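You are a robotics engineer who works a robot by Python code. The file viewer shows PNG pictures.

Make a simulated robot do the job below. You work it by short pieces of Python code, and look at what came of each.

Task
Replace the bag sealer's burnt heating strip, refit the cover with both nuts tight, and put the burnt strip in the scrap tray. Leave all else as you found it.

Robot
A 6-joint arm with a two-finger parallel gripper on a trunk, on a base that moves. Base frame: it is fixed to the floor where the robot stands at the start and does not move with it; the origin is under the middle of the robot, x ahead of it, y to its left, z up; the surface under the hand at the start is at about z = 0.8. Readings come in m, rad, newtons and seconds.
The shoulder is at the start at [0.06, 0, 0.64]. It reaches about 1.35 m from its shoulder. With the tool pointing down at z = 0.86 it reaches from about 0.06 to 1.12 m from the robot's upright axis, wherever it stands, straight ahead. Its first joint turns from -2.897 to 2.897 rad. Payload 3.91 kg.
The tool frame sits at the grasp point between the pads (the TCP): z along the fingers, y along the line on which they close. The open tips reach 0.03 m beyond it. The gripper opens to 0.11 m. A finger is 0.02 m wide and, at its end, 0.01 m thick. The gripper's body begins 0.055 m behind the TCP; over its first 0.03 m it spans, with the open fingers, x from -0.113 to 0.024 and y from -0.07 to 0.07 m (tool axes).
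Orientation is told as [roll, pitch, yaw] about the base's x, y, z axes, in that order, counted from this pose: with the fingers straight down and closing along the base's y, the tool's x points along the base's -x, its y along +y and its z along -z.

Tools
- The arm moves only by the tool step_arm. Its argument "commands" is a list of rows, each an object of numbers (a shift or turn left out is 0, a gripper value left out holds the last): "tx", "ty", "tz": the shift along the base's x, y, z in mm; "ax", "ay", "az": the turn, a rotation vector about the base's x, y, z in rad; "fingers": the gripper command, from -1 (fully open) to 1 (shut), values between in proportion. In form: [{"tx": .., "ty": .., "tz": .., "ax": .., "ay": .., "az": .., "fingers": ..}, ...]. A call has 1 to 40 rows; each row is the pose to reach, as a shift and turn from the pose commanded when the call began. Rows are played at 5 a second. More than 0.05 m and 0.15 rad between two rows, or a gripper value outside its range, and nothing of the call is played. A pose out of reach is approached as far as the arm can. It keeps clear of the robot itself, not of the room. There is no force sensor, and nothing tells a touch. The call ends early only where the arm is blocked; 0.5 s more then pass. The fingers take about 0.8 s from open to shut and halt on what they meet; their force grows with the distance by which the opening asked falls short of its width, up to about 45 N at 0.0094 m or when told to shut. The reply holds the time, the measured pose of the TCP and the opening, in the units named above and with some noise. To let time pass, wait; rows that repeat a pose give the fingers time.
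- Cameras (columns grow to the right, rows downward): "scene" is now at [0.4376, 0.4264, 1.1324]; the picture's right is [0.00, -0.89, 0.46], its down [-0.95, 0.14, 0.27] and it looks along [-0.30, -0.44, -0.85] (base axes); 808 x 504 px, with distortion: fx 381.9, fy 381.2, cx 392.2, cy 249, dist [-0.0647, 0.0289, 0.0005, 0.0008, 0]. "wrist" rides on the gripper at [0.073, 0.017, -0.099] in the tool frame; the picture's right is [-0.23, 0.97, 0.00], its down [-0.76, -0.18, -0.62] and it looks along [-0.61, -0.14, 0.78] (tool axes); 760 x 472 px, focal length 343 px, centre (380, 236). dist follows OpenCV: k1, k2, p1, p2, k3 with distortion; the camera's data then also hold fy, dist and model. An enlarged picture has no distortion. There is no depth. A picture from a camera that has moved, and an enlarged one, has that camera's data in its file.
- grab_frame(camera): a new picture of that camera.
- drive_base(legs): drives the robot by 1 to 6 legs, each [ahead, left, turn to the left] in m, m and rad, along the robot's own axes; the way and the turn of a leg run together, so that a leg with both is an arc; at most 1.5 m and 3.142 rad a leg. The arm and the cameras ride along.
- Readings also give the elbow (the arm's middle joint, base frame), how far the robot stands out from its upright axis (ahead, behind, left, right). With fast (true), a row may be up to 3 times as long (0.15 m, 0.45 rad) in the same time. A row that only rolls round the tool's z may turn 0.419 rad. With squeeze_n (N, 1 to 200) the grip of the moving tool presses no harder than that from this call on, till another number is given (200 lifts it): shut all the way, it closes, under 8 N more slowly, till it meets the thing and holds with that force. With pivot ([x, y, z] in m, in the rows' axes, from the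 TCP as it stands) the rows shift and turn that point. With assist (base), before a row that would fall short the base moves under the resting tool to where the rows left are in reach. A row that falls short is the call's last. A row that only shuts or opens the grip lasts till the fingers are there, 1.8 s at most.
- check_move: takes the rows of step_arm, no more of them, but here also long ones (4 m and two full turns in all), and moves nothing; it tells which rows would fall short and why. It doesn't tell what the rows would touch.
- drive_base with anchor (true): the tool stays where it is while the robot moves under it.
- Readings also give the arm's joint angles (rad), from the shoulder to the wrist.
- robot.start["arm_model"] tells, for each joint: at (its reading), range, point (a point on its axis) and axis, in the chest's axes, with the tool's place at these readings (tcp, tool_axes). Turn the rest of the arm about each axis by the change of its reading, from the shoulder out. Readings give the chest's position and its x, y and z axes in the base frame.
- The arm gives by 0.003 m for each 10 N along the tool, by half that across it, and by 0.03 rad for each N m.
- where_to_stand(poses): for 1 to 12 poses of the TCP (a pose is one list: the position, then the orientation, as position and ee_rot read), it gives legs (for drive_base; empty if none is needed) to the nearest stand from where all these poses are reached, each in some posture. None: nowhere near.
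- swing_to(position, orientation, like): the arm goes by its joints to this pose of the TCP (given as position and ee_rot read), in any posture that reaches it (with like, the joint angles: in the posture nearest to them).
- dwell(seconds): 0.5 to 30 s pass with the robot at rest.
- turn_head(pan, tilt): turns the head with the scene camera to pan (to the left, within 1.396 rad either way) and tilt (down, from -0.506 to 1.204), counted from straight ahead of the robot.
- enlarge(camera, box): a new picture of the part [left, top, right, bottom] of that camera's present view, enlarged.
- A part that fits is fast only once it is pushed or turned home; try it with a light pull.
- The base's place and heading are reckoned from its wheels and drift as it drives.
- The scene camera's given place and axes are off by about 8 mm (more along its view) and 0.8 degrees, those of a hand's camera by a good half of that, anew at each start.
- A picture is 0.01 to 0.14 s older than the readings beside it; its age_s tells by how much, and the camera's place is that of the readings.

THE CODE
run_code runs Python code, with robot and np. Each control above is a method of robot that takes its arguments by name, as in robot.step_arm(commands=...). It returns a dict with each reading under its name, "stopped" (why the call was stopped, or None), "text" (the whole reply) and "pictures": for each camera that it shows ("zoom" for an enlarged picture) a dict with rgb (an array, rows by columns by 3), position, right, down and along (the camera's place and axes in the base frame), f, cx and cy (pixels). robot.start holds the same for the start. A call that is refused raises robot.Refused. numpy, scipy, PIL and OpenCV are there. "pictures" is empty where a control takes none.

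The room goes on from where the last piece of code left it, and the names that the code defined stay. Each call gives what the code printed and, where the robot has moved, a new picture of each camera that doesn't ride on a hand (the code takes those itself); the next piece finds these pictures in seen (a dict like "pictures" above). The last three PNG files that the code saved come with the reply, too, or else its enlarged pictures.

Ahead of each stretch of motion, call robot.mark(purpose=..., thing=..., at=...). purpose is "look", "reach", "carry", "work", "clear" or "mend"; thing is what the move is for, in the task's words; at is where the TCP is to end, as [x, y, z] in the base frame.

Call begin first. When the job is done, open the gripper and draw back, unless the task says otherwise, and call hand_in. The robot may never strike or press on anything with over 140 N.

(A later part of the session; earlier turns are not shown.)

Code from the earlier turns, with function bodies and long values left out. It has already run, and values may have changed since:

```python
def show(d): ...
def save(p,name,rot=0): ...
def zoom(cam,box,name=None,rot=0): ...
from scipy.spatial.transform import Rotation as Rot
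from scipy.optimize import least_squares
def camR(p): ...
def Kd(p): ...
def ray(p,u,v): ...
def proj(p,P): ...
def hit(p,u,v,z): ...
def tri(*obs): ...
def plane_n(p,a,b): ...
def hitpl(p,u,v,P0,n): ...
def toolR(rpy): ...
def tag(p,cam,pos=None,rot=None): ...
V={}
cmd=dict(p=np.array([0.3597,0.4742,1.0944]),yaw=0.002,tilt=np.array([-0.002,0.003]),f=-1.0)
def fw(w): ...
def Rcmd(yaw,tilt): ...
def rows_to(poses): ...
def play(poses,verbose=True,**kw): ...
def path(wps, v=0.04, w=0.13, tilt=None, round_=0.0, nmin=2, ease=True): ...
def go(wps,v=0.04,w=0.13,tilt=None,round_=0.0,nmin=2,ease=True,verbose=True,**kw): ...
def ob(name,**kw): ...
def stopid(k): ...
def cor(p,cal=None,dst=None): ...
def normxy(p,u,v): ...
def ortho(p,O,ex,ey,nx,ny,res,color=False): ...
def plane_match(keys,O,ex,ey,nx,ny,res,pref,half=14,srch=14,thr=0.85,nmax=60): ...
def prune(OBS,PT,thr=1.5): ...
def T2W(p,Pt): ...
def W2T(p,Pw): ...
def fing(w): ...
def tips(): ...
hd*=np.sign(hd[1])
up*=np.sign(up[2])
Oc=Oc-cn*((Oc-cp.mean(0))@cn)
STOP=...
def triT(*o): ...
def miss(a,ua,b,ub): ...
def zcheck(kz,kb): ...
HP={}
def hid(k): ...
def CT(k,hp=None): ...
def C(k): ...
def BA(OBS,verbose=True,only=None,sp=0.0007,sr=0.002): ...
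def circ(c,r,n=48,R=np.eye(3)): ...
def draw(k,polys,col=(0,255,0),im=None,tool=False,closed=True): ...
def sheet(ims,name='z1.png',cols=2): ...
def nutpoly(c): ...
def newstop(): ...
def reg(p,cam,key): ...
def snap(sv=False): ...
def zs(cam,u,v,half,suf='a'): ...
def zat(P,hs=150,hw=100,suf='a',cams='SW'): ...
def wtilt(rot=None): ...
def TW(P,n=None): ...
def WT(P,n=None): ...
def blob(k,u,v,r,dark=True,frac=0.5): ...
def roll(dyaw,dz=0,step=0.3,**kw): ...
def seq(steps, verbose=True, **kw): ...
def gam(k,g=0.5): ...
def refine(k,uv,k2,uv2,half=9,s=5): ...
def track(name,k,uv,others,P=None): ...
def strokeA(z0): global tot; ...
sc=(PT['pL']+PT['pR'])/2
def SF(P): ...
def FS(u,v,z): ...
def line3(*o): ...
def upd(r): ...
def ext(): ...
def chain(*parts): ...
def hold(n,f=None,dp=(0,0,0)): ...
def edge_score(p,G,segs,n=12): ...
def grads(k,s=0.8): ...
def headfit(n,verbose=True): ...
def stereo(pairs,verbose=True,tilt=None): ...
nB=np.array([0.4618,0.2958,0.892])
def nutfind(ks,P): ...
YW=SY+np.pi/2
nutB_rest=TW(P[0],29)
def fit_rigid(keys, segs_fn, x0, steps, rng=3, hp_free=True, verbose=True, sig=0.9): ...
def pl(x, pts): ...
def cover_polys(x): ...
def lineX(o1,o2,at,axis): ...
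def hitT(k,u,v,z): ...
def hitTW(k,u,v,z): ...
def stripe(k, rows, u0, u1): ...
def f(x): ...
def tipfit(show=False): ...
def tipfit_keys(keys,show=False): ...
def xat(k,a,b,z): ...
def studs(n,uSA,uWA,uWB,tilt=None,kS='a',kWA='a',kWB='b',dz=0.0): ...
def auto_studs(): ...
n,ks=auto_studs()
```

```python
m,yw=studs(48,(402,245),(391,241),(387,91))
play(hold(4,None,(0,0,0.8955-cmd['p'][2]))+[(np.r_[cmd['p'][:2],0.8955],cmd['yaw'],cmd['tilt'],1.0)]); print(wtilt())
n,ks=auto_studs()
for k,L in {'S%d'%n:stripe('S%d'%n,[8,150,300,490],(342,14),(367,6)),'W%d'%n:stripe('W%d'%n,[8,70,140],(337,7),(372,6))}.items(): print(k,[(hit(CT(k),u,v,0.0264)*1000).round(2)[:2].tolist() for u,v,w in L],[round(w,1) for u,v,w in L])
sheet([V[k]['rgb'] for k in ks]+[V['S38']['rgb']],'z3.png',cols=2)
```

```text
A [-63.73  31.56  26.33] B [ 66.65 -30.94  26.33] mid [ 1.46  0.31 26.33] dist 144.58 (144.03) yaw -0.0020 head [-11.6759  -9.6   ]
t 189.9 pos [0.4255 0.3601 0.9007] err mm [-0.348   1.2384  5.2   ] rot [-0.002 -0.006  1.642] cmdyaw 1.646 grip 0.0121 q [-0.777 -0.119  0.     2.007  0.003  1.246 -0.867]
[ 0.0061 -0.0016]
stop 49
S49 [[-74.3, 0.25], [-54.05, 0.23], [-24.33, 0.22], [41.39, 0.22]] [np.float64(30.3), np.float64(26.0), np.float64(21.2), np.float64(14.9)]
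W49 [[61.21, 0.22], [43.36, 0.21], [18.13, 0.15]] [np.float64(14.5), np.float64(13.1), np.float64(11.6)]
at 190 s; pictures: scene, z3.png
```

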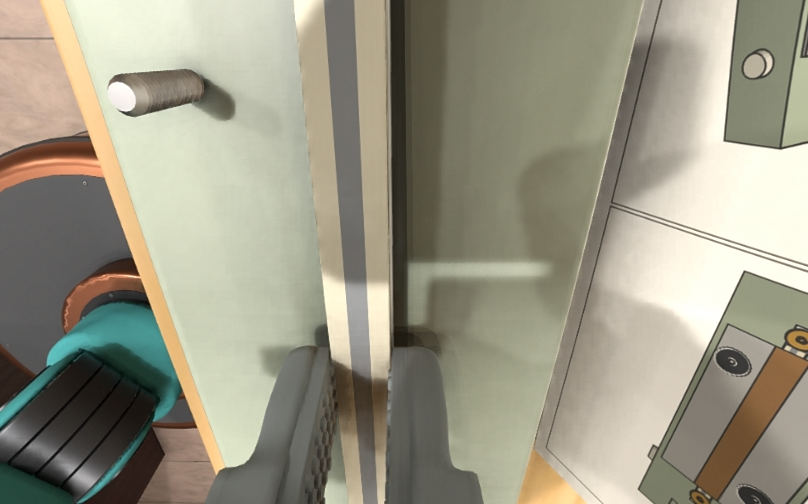

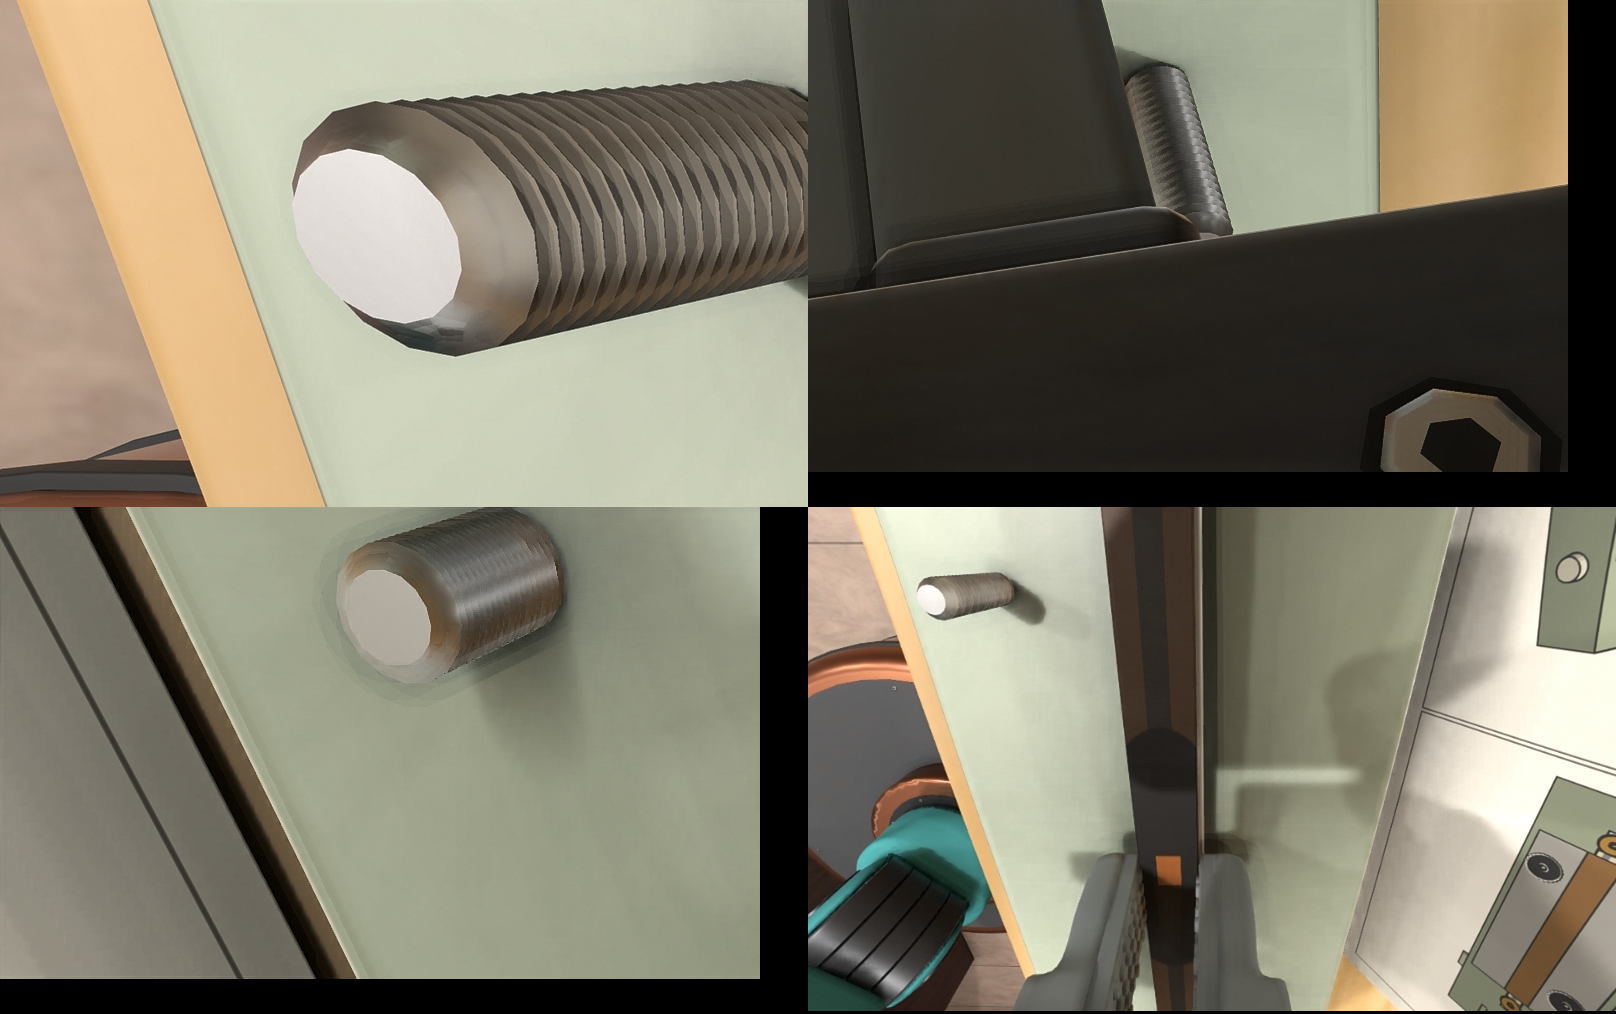

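```python
robot.mark(purpose='clear',thing='new strip',at=[0.41,0.358,0.965])
play(chain(lambda:hold(1,None,(0,0,0.004)),lambda:hold(2,fw(0.03)),lambda:path([(None,None,0.94),(sc[0]-0.008,None,0.965)],v=0.035,round_=0.3)))
n=snap(); HP[str(n)]=np.array([-0.008,tipfit()])
kR=zat(FS(0,-0.115,0.88),68,64,'a','S'); kL=zat(FS(0,0.115,0.88),68,64,'a','W')
sheet([V[k]['rgb'] for k in kR+kL]+[V['W%d'%n]['rgb']],'z3.png')
```

```text
t 191.9 pos [0.4177 0.3597 0.9669] err mm [-0.148   0.8384  1.9   ] rot [0.    0.002 1.643] cmdyaw 1.646 grip 0.0297 q [-0.791 -0.147  0.     1.911 -0.003  1.377 -0.85 ]
stop 50
at 192 s; pictures: scene, z3.png
```

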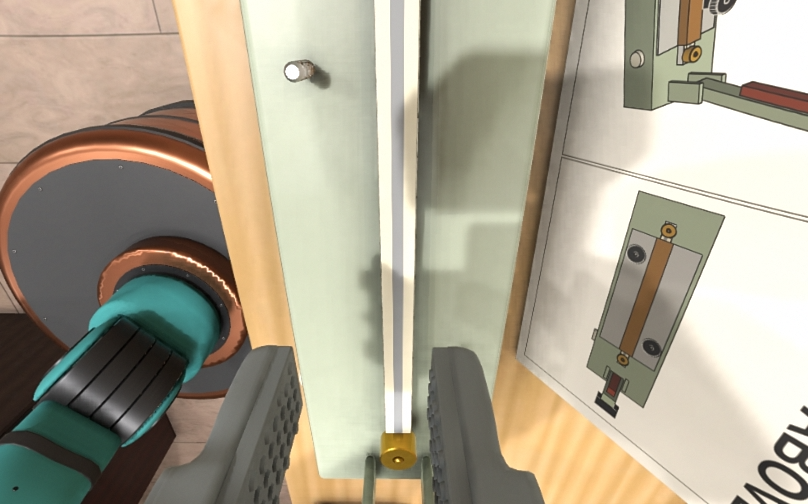

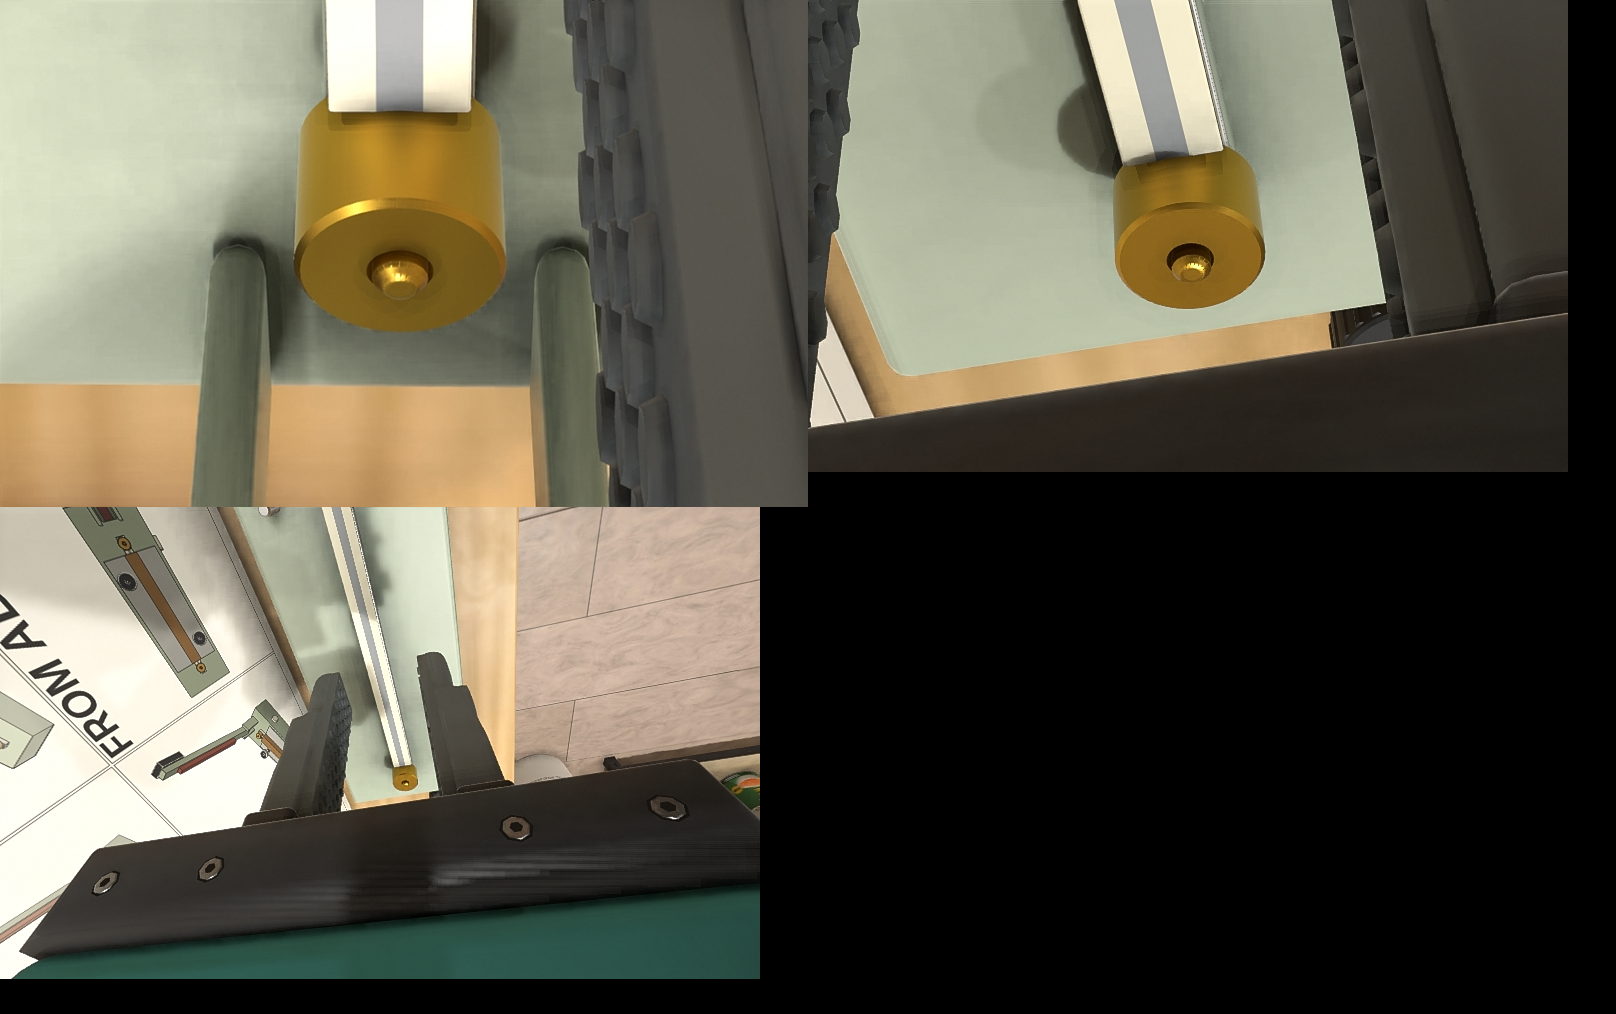

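```python
robot.mark(purpose='reach',thing='cover',at=[0.545,-0.10,0.8526])
go([(0.32,0.32,0.96),(0.32,-0.03,0.945,None,fw(0.038)),(0.47,-0.09,0.925),(0.5445,-0.0997,0.89,YW+0.005),(None,None,0.8515)],v=0.045,round_=0.7); print(wtilt())
n=snap(); HP[str(n)]=np.array([-0.008,tipfit()])
def holeT(x,s_): return pl(x,[[s_*.065,-s_*.031,.0155]])[0]
x=np.array([0,0,0.017,0.]); ks=[zs('scene',160,67,68,'a'),zs('wrist',245,25,64,'b')]
sheet([draw(k,cover_polys(x),tool=True) for k in ks+['S%d'%n,'W%d'%n]],'z3.png')
```

```text
t 196.8 pos [ 0.5447 -0.0996  0.8534] err mm [0.2 0.1 1.9] rot [ 0.    -0.001  1.642] cmdyaw 1.647 grip 0.0383 q [ 0.204 -0.126  0.     2.103  0.     1.164 -1.847]
[0.001  0.0001]
stop 51
at 197 s; pictures: scene, z3.png
```

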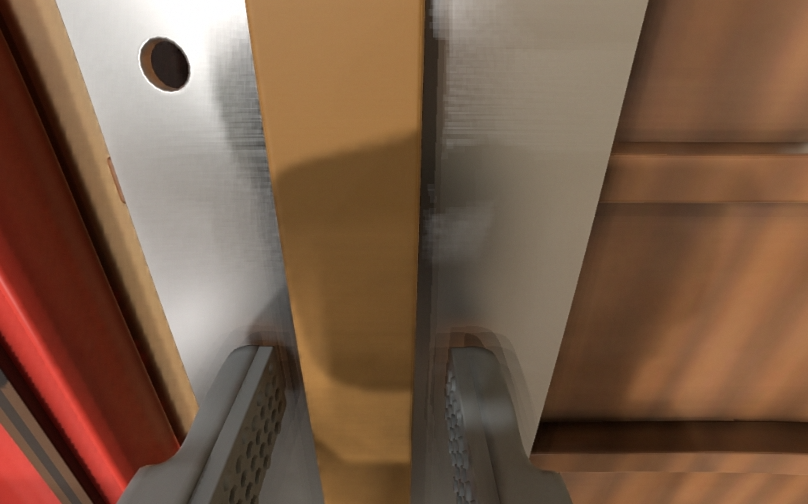

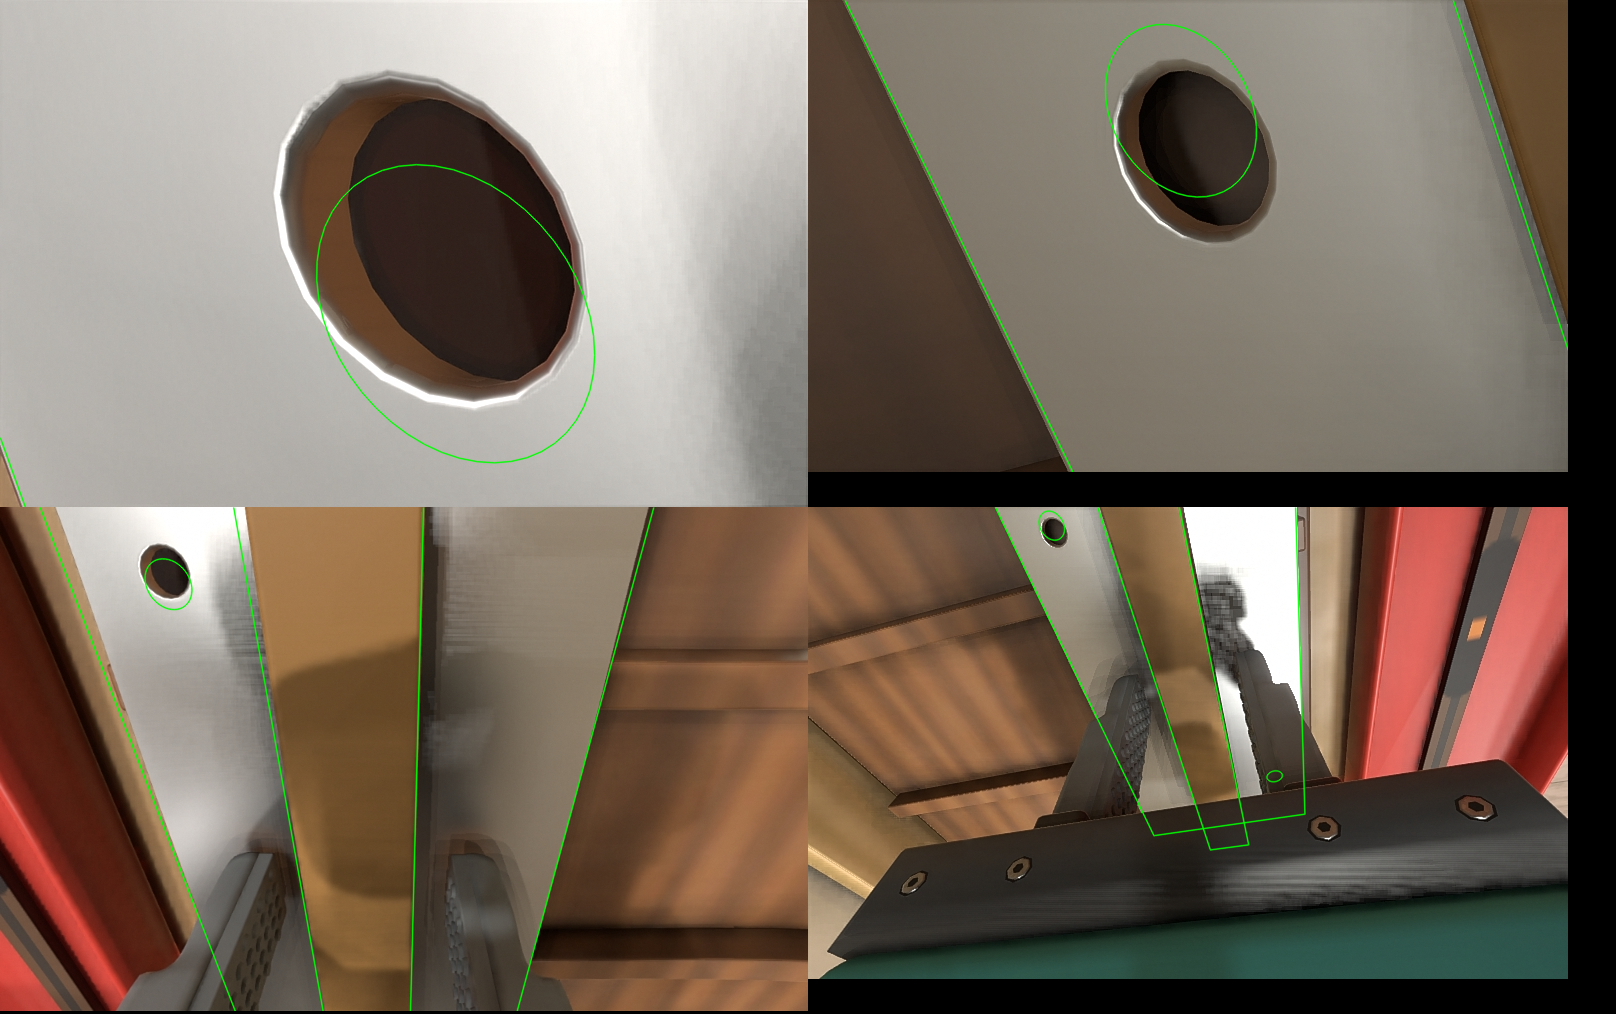

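```python
play(hold(4,1.0,(0,0,-0.0005)),squeeze_n=30)
robot.mark(purpose='carry',thing='cover onto the studs',at=[sc[0],sc[1]-0.0015,0.895])
ps=chain(lambda:path([(None,None,0.875)],v=0.015,ease=False),
 lambda:path([(0.53,-0.097,0.91),(0.45,-0.085,0.94),(0.32,-0.04,0.947),(0.32,0.32,0.947),(sc[0]-0.02,sc[1]-0.0015,0.945,YW+0.004),(sc[0],sc[1]-0.0015,0.942),(sc[0],sc[1]-0.0015,0.922)],v=0.042,round_=0.7))
play(ps); print(wtilt())
n=snap(); HP[str(n)]=np.array([-0.008,tipfit()]); print(HP[str(n)])
ks=[zs('scene',160,67,68,'a'),zs('wrist',245,25,64,'b')]
sheet([V[k]['rgb'] for k in ks+['W%d'%n]],'z3.png')
```

```text
t 198.3 pos [ 0.5443 -0.0989  0.8523] err mm [-0.2  0.8  1.3] rot [-0.003  0.     1.641] cmdyaw 1.647 grip 0.0219 q [ 0.204 -0.126  0.     2.105  0.     1.159 -1.847]
t 203.7 pos [0.425  0.3569 0.9229] err mm [-0.848  -0.0616  0.9   ] rot [0.003 0.001 1.643] cmdyaw 1.646 grip 0.0219 q [-0.775 -0.127  0.     1.976  0.     1.295 -0.869]
[-0.0012  0.0029]
stop 52
[-0.008  -0.0096]
at 204 s; pictures: scene, z3.png
```

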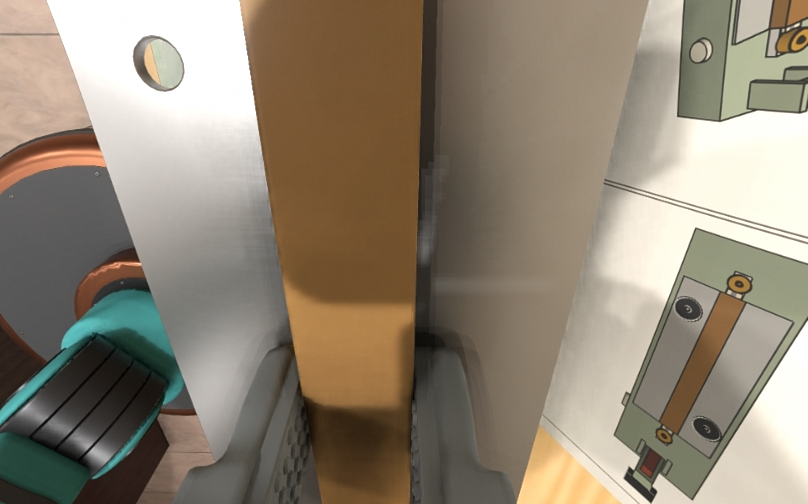

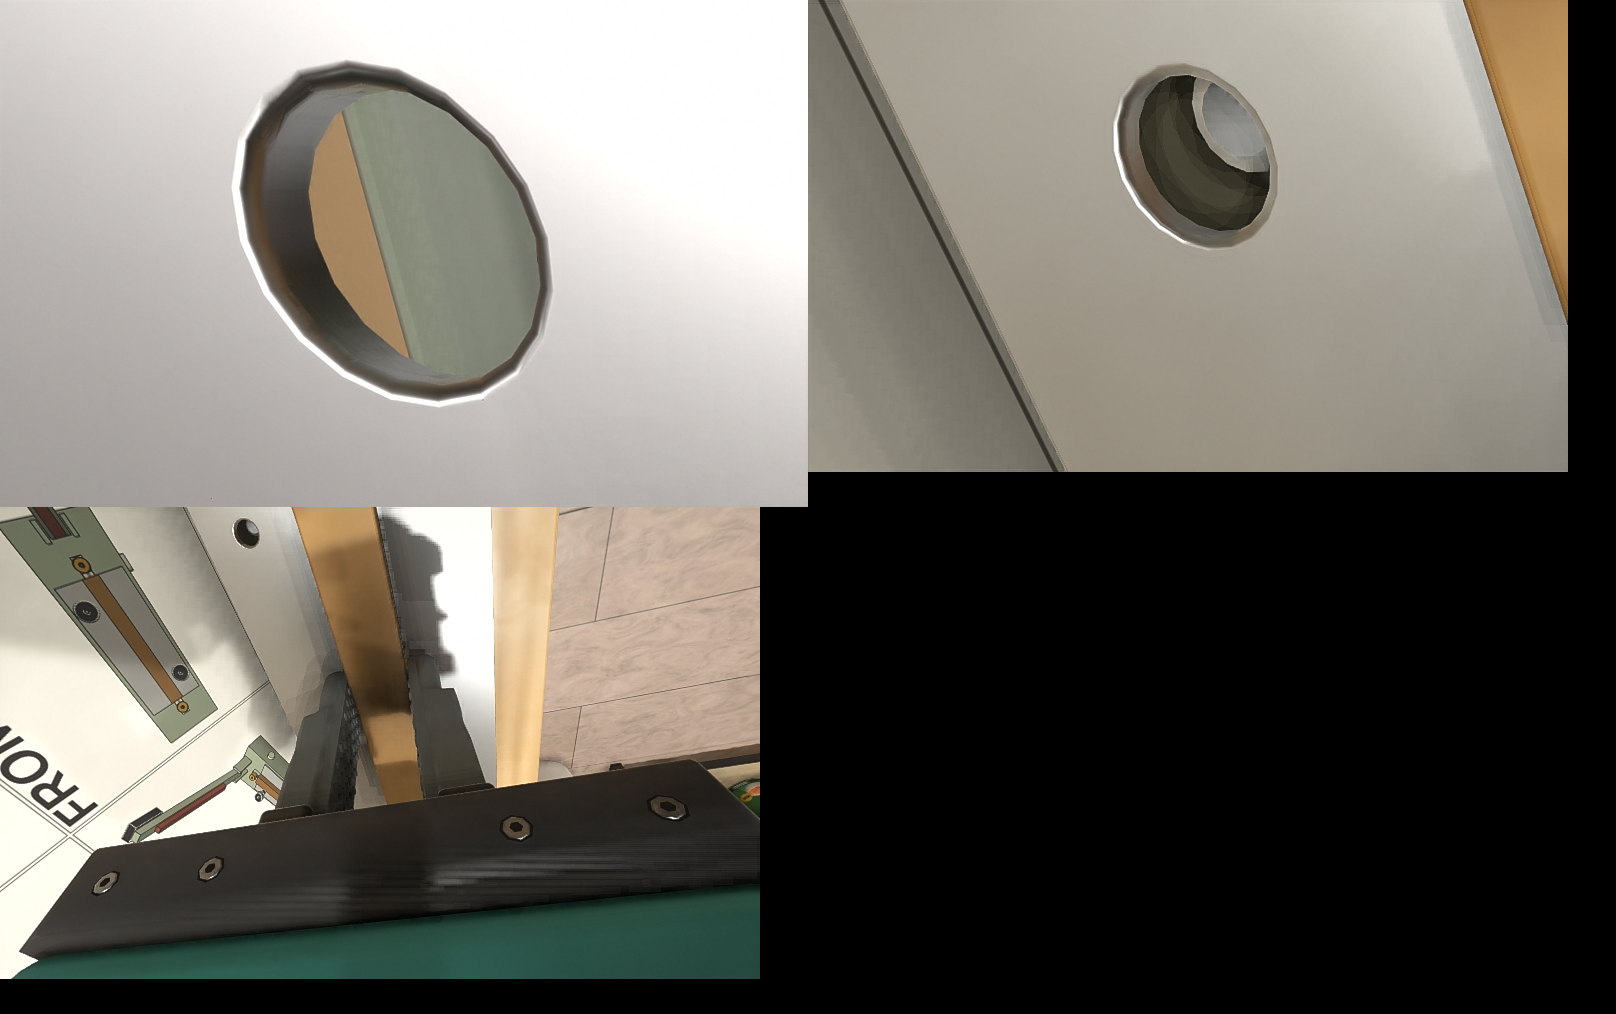

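```python
def relpose(n,nref,cams='SW'):
    # hand pose at stop n relative to the (assumed true) pose at stop nref, from card and floor features
    obs=[]
    for O,ex,ey,nx,ny,res,thr in ((Oc,-hd,-up,660,440,0.0007,0.85),(np.array([0.45,1.3,0.]),np.array([0,-1,0]),np.array([-1,0,0]),340,300,0.003,0.75)):
        nrm=np.cross(ex,ey)
        for c_ in cams:
            a,b=c_+str(nref),c_+str(n); mm,_=plane_match([a,b],O,ex,ey,nx,ny,res,'x',srch=8,thr=thr,nmax=120)
            for o in mm.values():
                u=o[a]
                if res<0.001 and ((c_=='W' and (u[0]>230 and u[1]<200 or u[1]>330-0.13*u[0] or u[0]>285)) or (c_=='S' and u[0]<600)): continue
                if res>0.001 and (c_=='S' or u[0]<570 or u[1]>245): continue
                obs.append((b,hitpl(C(a),*u,O,nrm),np.array(o[b])))
    S=STOP[n]; P0=S['P'].copy(); R0_=S['R'].copy(); h0=HP[str(n)].copy()
    def f(x):
        S['P']=P0+x[:3]; S['R']=Rot.from_rotvec(x[3:6]).as_matrix()@R0_; HP[str(n)]=h0+[x[6],0]; cs={k:C(k) for k in {o[0] for o in obs}}
        return np.r_[np.concatenate([(proj(cs[k],P)-u)/0.3 for k,P,u in obs]),x[:3]/0.001,x[3:6]/0.003,x[6]/0.005]
    o=least_squares(f,np.zeros(7),x_scale=0.001,loss='soft_l1'); f(o.x); sd=np.sqrt(np.diag(np.linalg.pinv(o.jac.T@o.jac)))
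    print(len(obs),'dpose',(o.x*1000).round(2),'+-',(sd*1000).round(2),'rms',np.sqrt(np.mean(o.fun**2)).round(2))
A46=TW([-0.06483,0.03137,0.04546],46); B46=TW([0.06554,-0.03102,0.04546],46); print(SF(A46),SF(B46))
relpose(52,46)
print('studs in tool',WT(A46)*1000,WT(B46)*1000)
zp=0.0322
print('holes',hit(CT('S52a'),392,234,zp)*1000,hit(CT('W52b'),388,157,zp)*1000,'stud B seen',hit(CT('W52b'),428,119,WT(B46)[2])*1000,HP['52'])
print('ridge edges S',[(hit(CT('S52'),u,v,0.0167)*1000).round(1) for u,v in ((243,5),(422,5))])
```

```text
[-0.0321  0.0653  0.8812] [ 0.0299 -0.0652  0.8812]
29 dpose [-0.13  0.23 -0.16 -1.48 -0.08 -0.64 -1.16] +- [0.07 0.14 0.07 0.71 0.5  0.79 0.26] rms 0.98
studs in tool [-66.6742  30.9428  41.4303] [ 63.8426 -31.1395  41.566 ]
holes [-67.6808  32.2474  32.2   ] [ 62.8951 -31.0659  32.2   ] stud B seen [ 63.6697 -31.2589  41.566 ] [-0.0092 -0.0096]
ridge edges S [array([-73.9,  10.6,  16.7]), array([-73.5, -10.9,  16.7])]
at 204 s; pictures: none, as the robot has not moved
```

```python
play(chain(lambda:hold(1,None,(0.0002,-0.0007,-0.003)),lambda:hold(4,None,(0,0,-0.011)))); print(wtilt())
n=snap()
ks=[zs('scene',150,67,90,'a'),zs('wrist',245,25,64,'b')]
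sheet([V[k]['rgb'] for k in ks],'z3.png')
```

```text
t 205.1 pos [0.4252 0.3546 0.9088] err mm [-0.848  -1.6616  0.8   ] rot [0.005 0.003 1.643] cmdyaw 1.646 grip 0.0219 q [-0.771 -0.124  0.     1.997  0.     1.271 -0.871]
[-0.0034  0.0048]
stop 53
at 205 s; pictures: scene, z3.png
```

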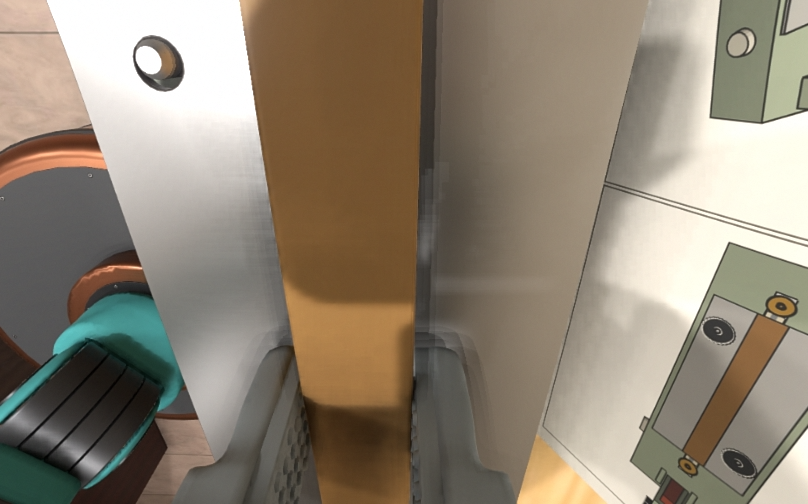

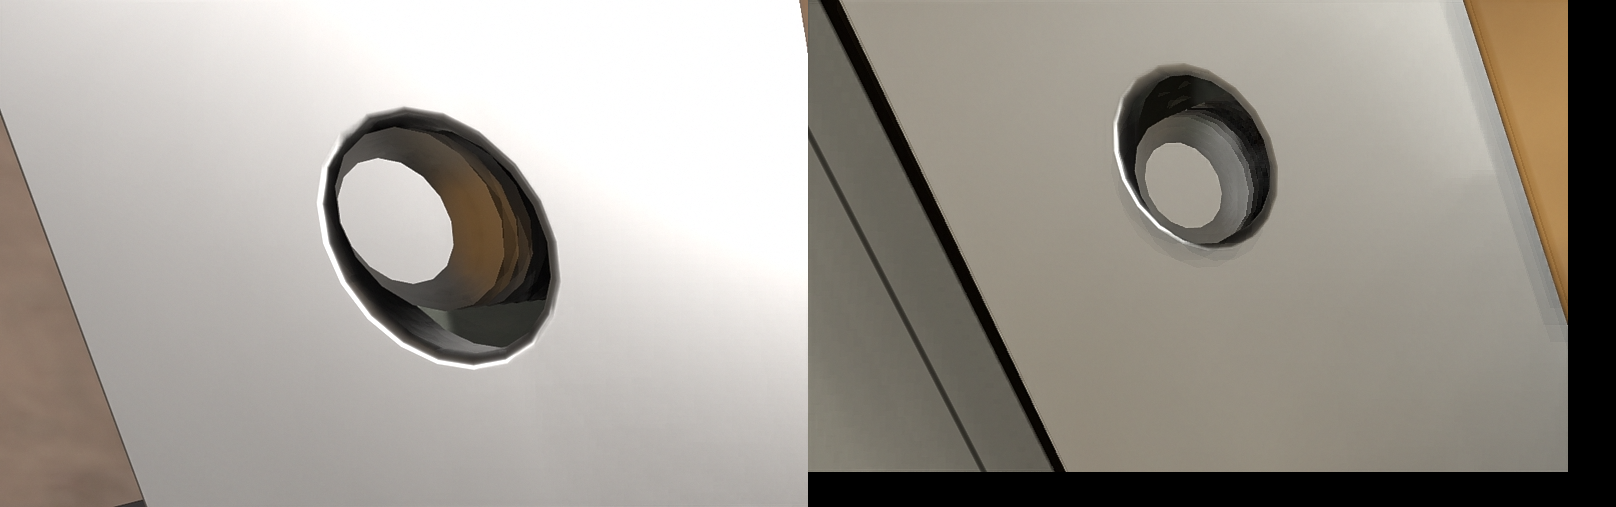

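```python
play(chain(lambda:hold(1,None,(0,0.0007,-0.003)),lambda:hold(4,None,(0,0,0.8905-cmd['p'][2])))); print(wtilt())
n=snap()
sheet([V[k]['rgb'] for k in ('W%d'%n,'W31','S31')],'z3.png')
```

```text
t 206.4 pos [0.4264 0.3571 0.8953] err mm [0.352  0.1384 4.8   ] rot [ 0.001 -0.002  1.644] cmdyaw 1.646 grip 0.0219 q [-0.773 -0.115  0.     2.016  0.     1.241 -0.871]
[0.0019 0.0011]
stop 54
at 206 s; pictures: scene, z3.png
```

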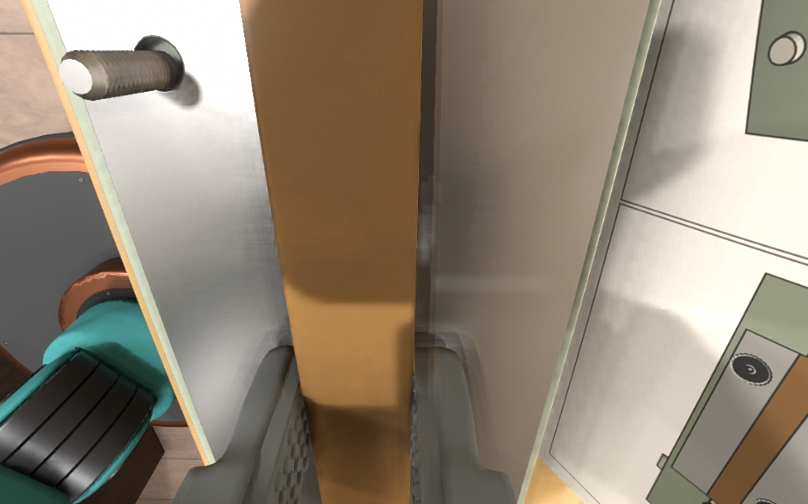

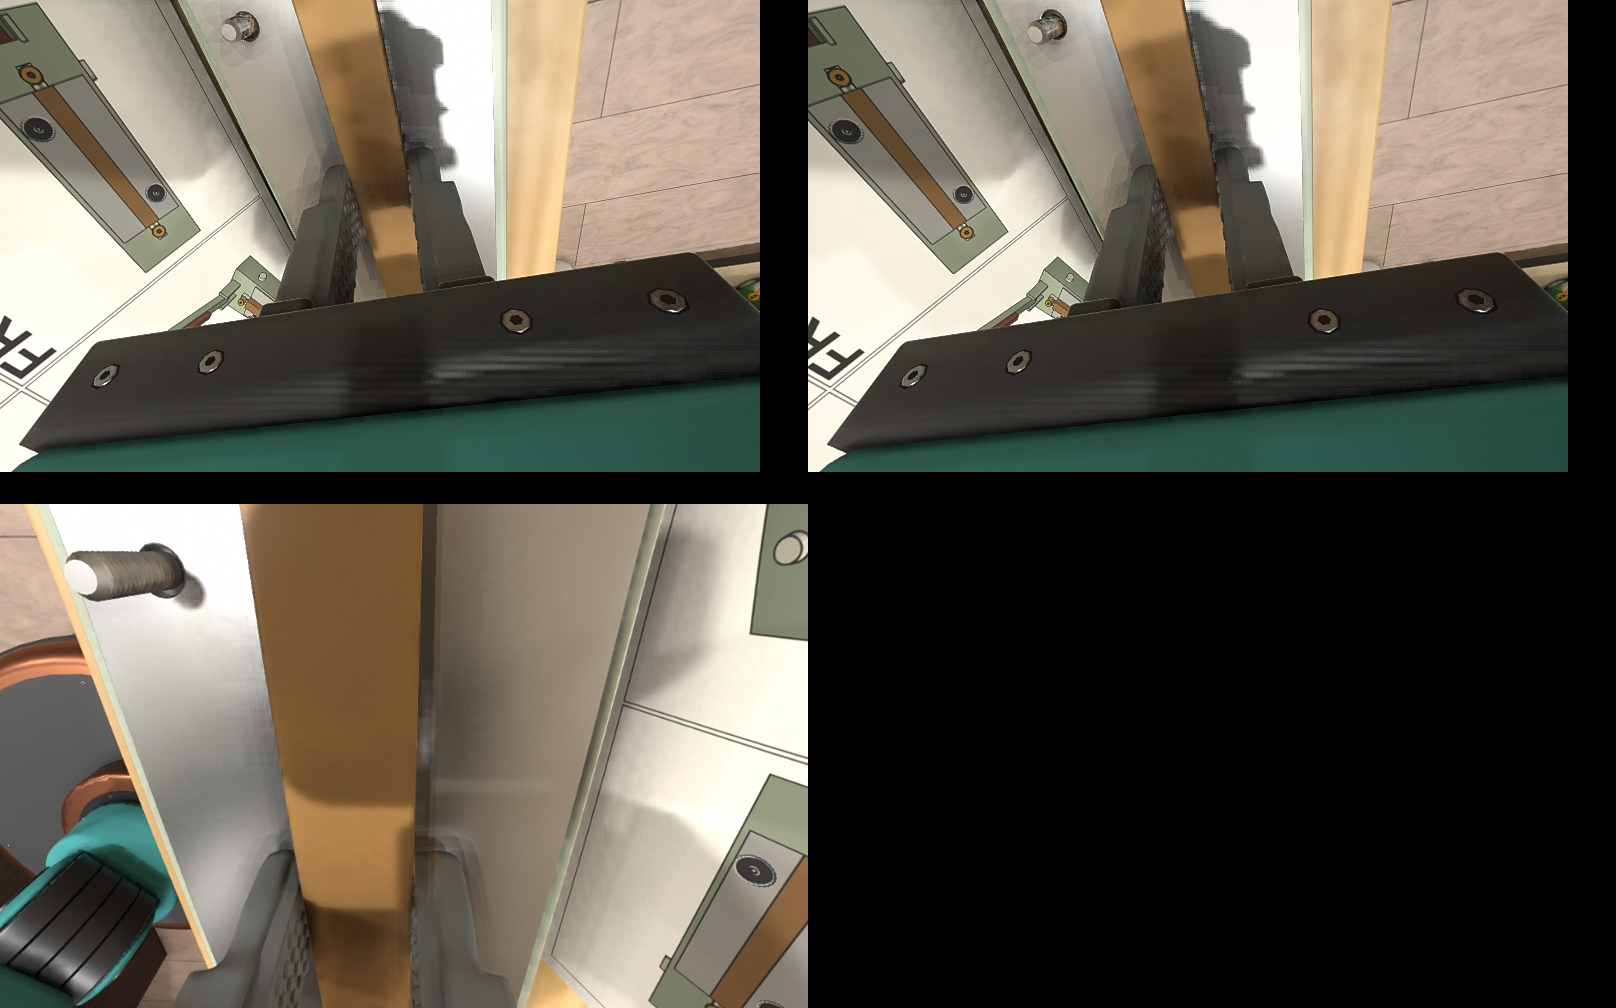

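```python
robot.mark(purpose='clear',thing='cover',at=[sc[0],sc[1],0.93])
play(chain(lambda:hold(1,None,(0,0,0.0035)),lambda:hold(2,fw(0.04))),squeeze_n=200)
robot.mark(purpose='reach',thing='far nut',at=[nutB_rest[0],nutB_rest[1],0.848])
go([(None,None,0.93),(0.42,0.40,0.945,1.55),(0.393,0.59,0.92,1.17),(nutB_rest[0],nutB_rest[1],0.885,1.15),(None,None,0.8465)],v=0.042,round_=0.6); print(wtilt())
n=snap(); HP[str(n)]=np.array([-0.008,tipfit()])
ks=zat(nutB_rest,150,80)
sheet([gam(k,0.7) for k in ks],'z3.png')
```

```text
t 207.7 pos [0.4265 0.3567 0.8958] err mm [ 0.452  -0.2616  1.8   ] rot [0.001 0.    1.644] cmdyaw 1.646 grip 0.04 q [-0.773 -0.117  0.     2.016  0.     1.243 -0.871]
t 210.2 pos [0.3866 0.6097 0.8462] err mm [-2.5662 -1.8535 -0.3   ] rot [-0.006  0.001  1.146] cmdyaw 1.150 grip 0.04 q [-1.082  0.199  0.     1.745 -0.005  1.194 -0.063]
[-0.0034 -0.0051]
stop 55
at 210 s; pictures: scene, z3.png
```

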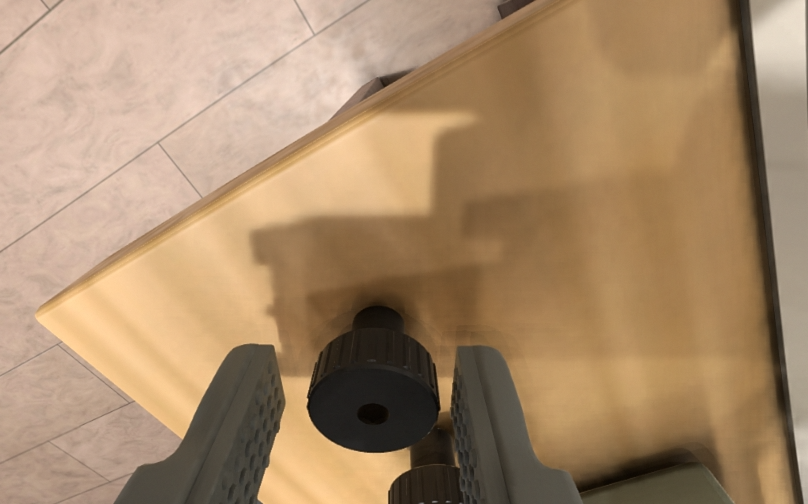

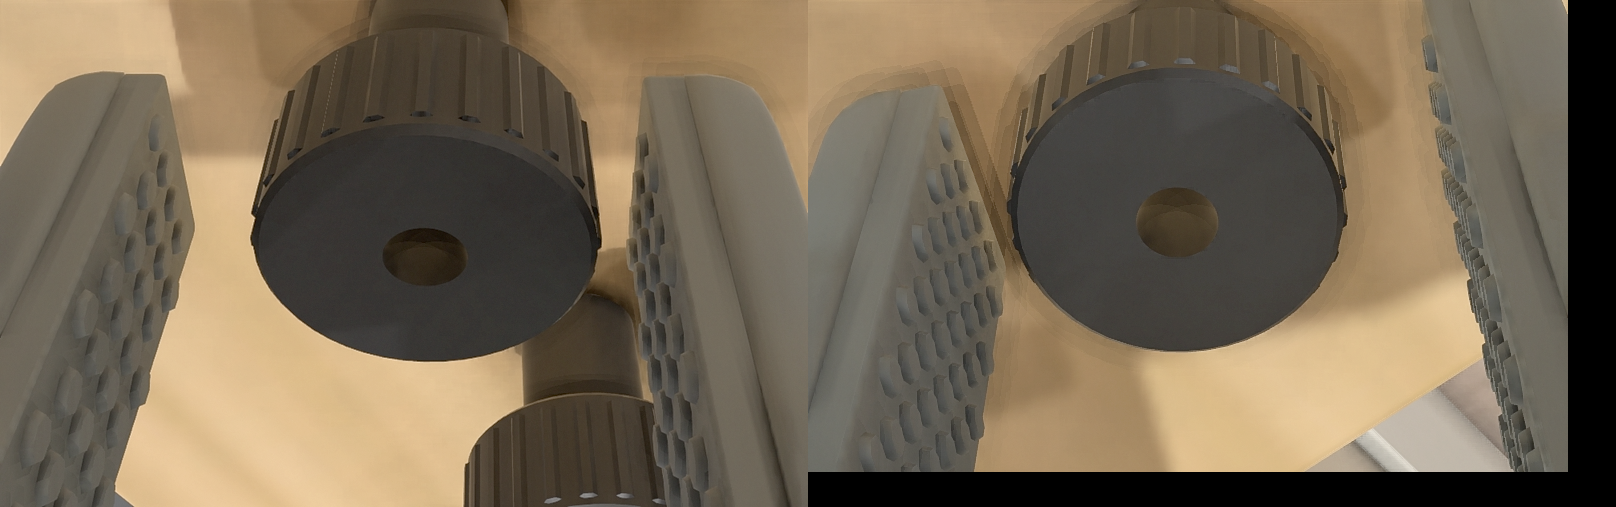

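```python
P=stereo([('S55a',(424.5,257),'W55a',(369.5,222.5))],tilt=HP['55'][1])[0]
dw=STOP[55]['R']@np.array([P[0],P[1],0]); print(dw)
play(chain(lambda:hold(2,None,(dw[0]*0.8,dw[1]*0.8,0.0005)),lambda:hold(4,1.0)),squeeze_n=200); print(wtilt())
robot.mark(purpose='carry',thing='far nut onto its stud',at=[nB[0],nB[1],0.915])
nB=np.array([0.4615,0.2962,0.892])
ps=chain(lambda:path([(None,None,0.87)],v=0.02,ease=False),
  lambda:path([(0.392,0.60,0.925),(0.40,0.56,0.955),(0.455,0.325,0.955,1.1),(nB[0],nB[1],0.95),(nB[0],nB[1],0.934)],v=0.042,round_=0.6))
play(ps); print(wtilt())
n=snap(); HP[str(n)]=np.array([-0.008,tipfit()])
ks=zat(TW([0,0,0.035]),130,80)
sheet([gam(k,0.6) for k in ks],'z3.png')
```

```text
head [-12.9  -8.2] miss [-0.04] 
 tool mm [[-1.44, -2.06, 17.6]] 
 world [[0.3892, 0.6101, 0.8286]]
[0.0025 0.0005 0.    ]
t 211.6 pos [0.3894 0.6124 0.848 ] err mm [-1.7417  0.4783  1.    ] rot [-0.004  0.001  1.146] cmdyaw 1.150 grip 0.0263 q [-1.079  0.202  0.     1.74  -0.005  1.196 -0.066]
[-0.0026 -0.0032]
t 214.8 pos [0.4599 0.2962 0.9368] err mm [-1.6  0.   2.8] rot [ 0.002 -0.002  1.098] cmdyaw 1.100 grip 0.0263 q [-0.635 -0.155  0.     1.976  0.002  1.318 -0.463]
[0.0027 0.0009]
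stop 56
at 215 s; pictures: scene, z3.png
```

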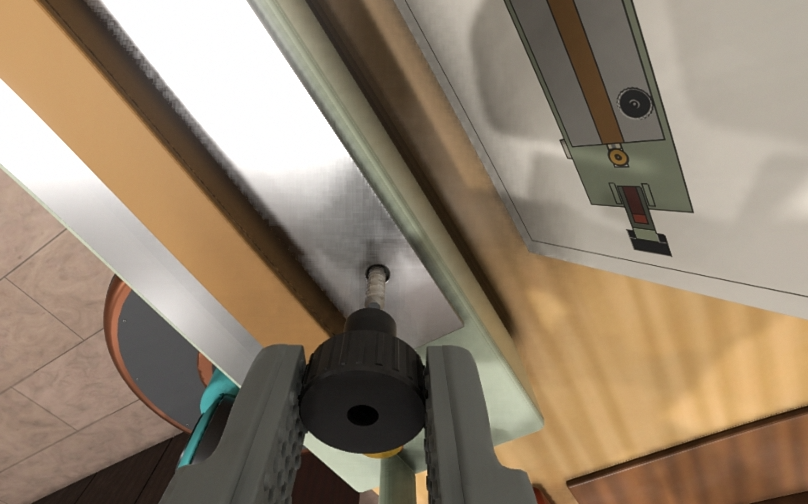

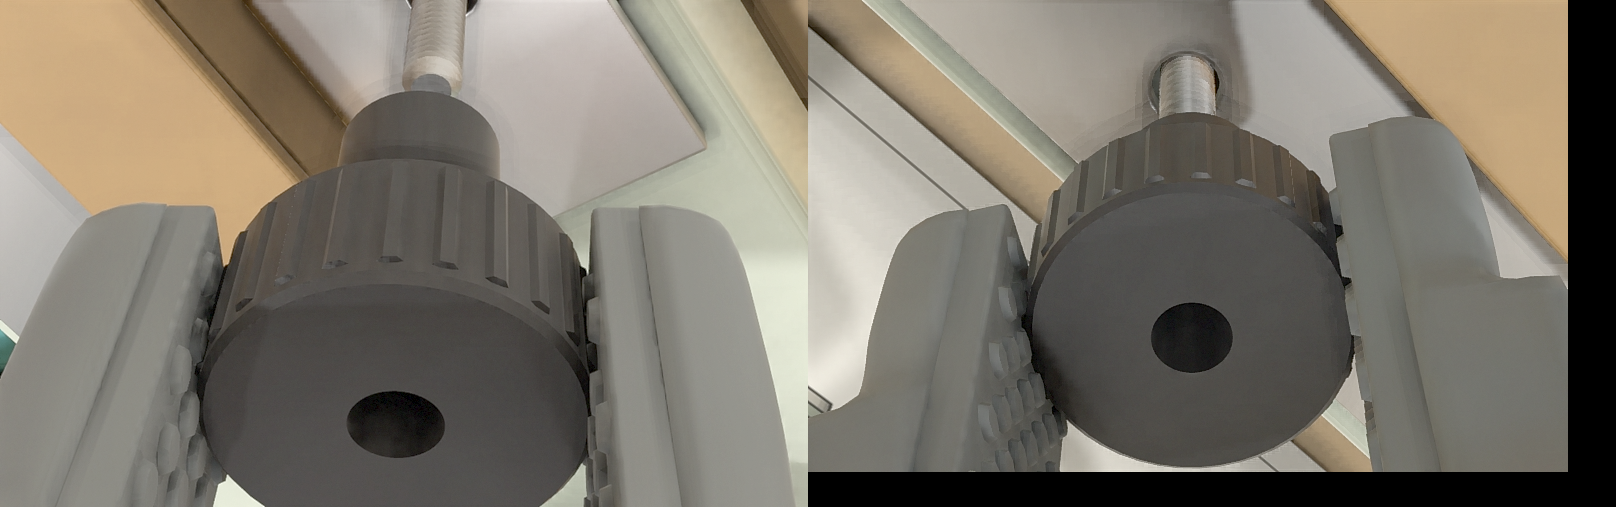

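```python
Pn=stereo([('S56a',(395.5,424),'W56a',(383.5,337.5))],tilt=HP['56'][1])[0]
ks=[zs('scene',375,290,68,'b'),zs('wrist',378,135,64,'b')]
zt=WT([nB[0],nB[1],0.881])[2]; print(zt,hit(CT('S56a'),430.5,88,zt)*1000, WT(nB)*1000)
def studpolys(c): return [circ(c,0.0019),circ(c+[0,0,0.0025],0.003),circ(c+[0,0,0.0183],0.003),circ(c+[0,0,0.0183],0.0043)]
c=hit(CT('S56a'),430.5,88,zt)
sheet([draw(k,studpolys(c)+[circ(Pn+[0,0,0.03],0.007)],tool=True,im=gam(k,0.6)) for k in ks],'z3.png')
```

```text
head [-13.   -7.8] miss [-0.04] 
 tool mm [[-0.31, 0.2, 18.09]] 
 world [[0.4598, 0.2966, 0.9187]]
0.05579838505188459 [-0.9041  0.3529 55.7984] [-0.639  -1.5141 44.7984]
at 215 s; pictures: z3.png
```

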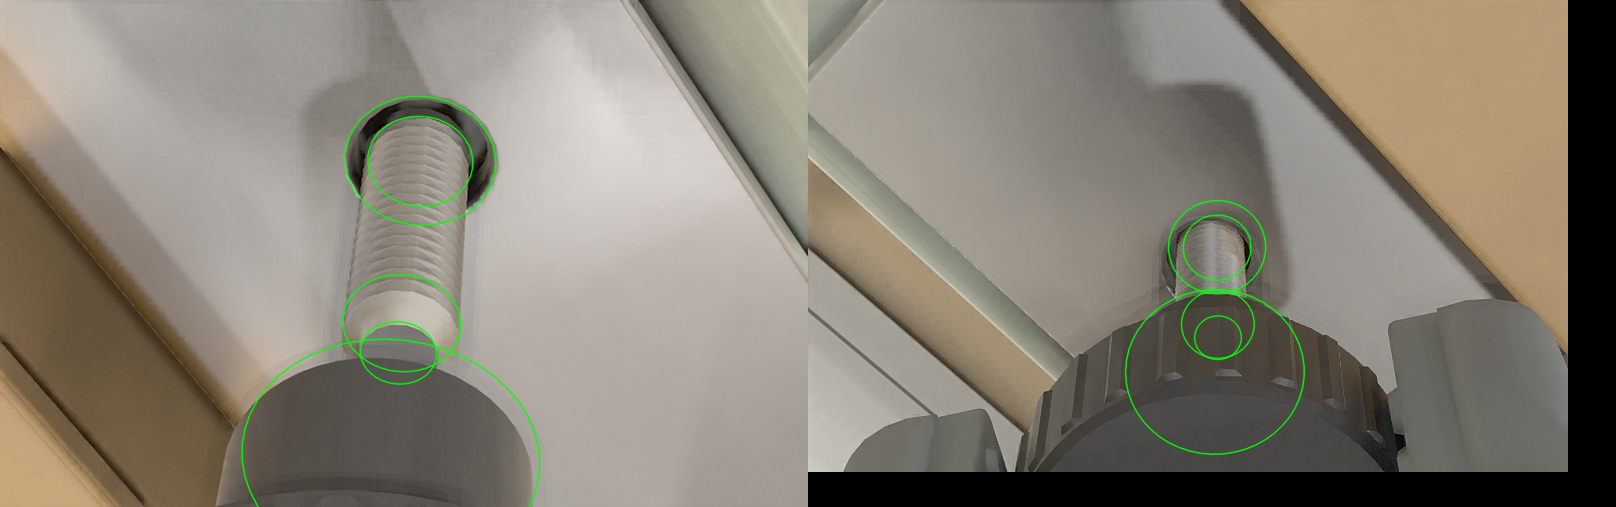

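```python
for t in (-0.0078,-0.0096):
    P=stereo([('S56a',(395.5,424),'W56a',(383.5,337.5)),('S56b',(421,161),'W56b',(401,260))],tilt=t)
    print('stud tip from scene',hit(CT('S56b'),399,353,P[1][2]-0.0183)*1000,'stud side centre from wrist',hit(CT('W56b'),403,285,P[1][2]-0.006)*1000)
c=hit(CT('S56b'),399,353,P[1][2]-0.0183)
sheet([draw(k,studpolys(c)+[circ(P[0]+[0,0,0.03],0.007),circ(P[0]+[0,0,0.012],0.014),circ(P[0]+[0,0,0.001],0.014)],tool=True,im=gam(k,0.6)) for k in ks+['S56a','W56a']],'z3.png')
```

```text
head [-10.8  -7.8] miss [-0.36  0.24] 
 tool mm [[-0.31, 0.04, 18.12], [-1.5, -0.35, 73.12]] 
 world [[0.46, 0.2965, 0.9187], [0.4608, 0.2976, 0.8637]]
stud tip from scene [-1.6004 -0.1975 54.8198] stud side centre from wrist [-1.2319 -0.245  67.1198]
head [-10.5  -9.6] miss [-0.36  0.24] 
 tool mm [[-0.46, 0.01, 18.37], [-1.68, -0.4, 73.57]] 
 world [[0.4601, 0.2967, 0.9184], [0.461, 0.2977, 0.8632]]
stud tip from scene [-1.7166 -0.2293 55.2693] stud side centre from wrist [-1.4236 -0.2881 67.5693]
at 215 s; pictures: z3.png
```

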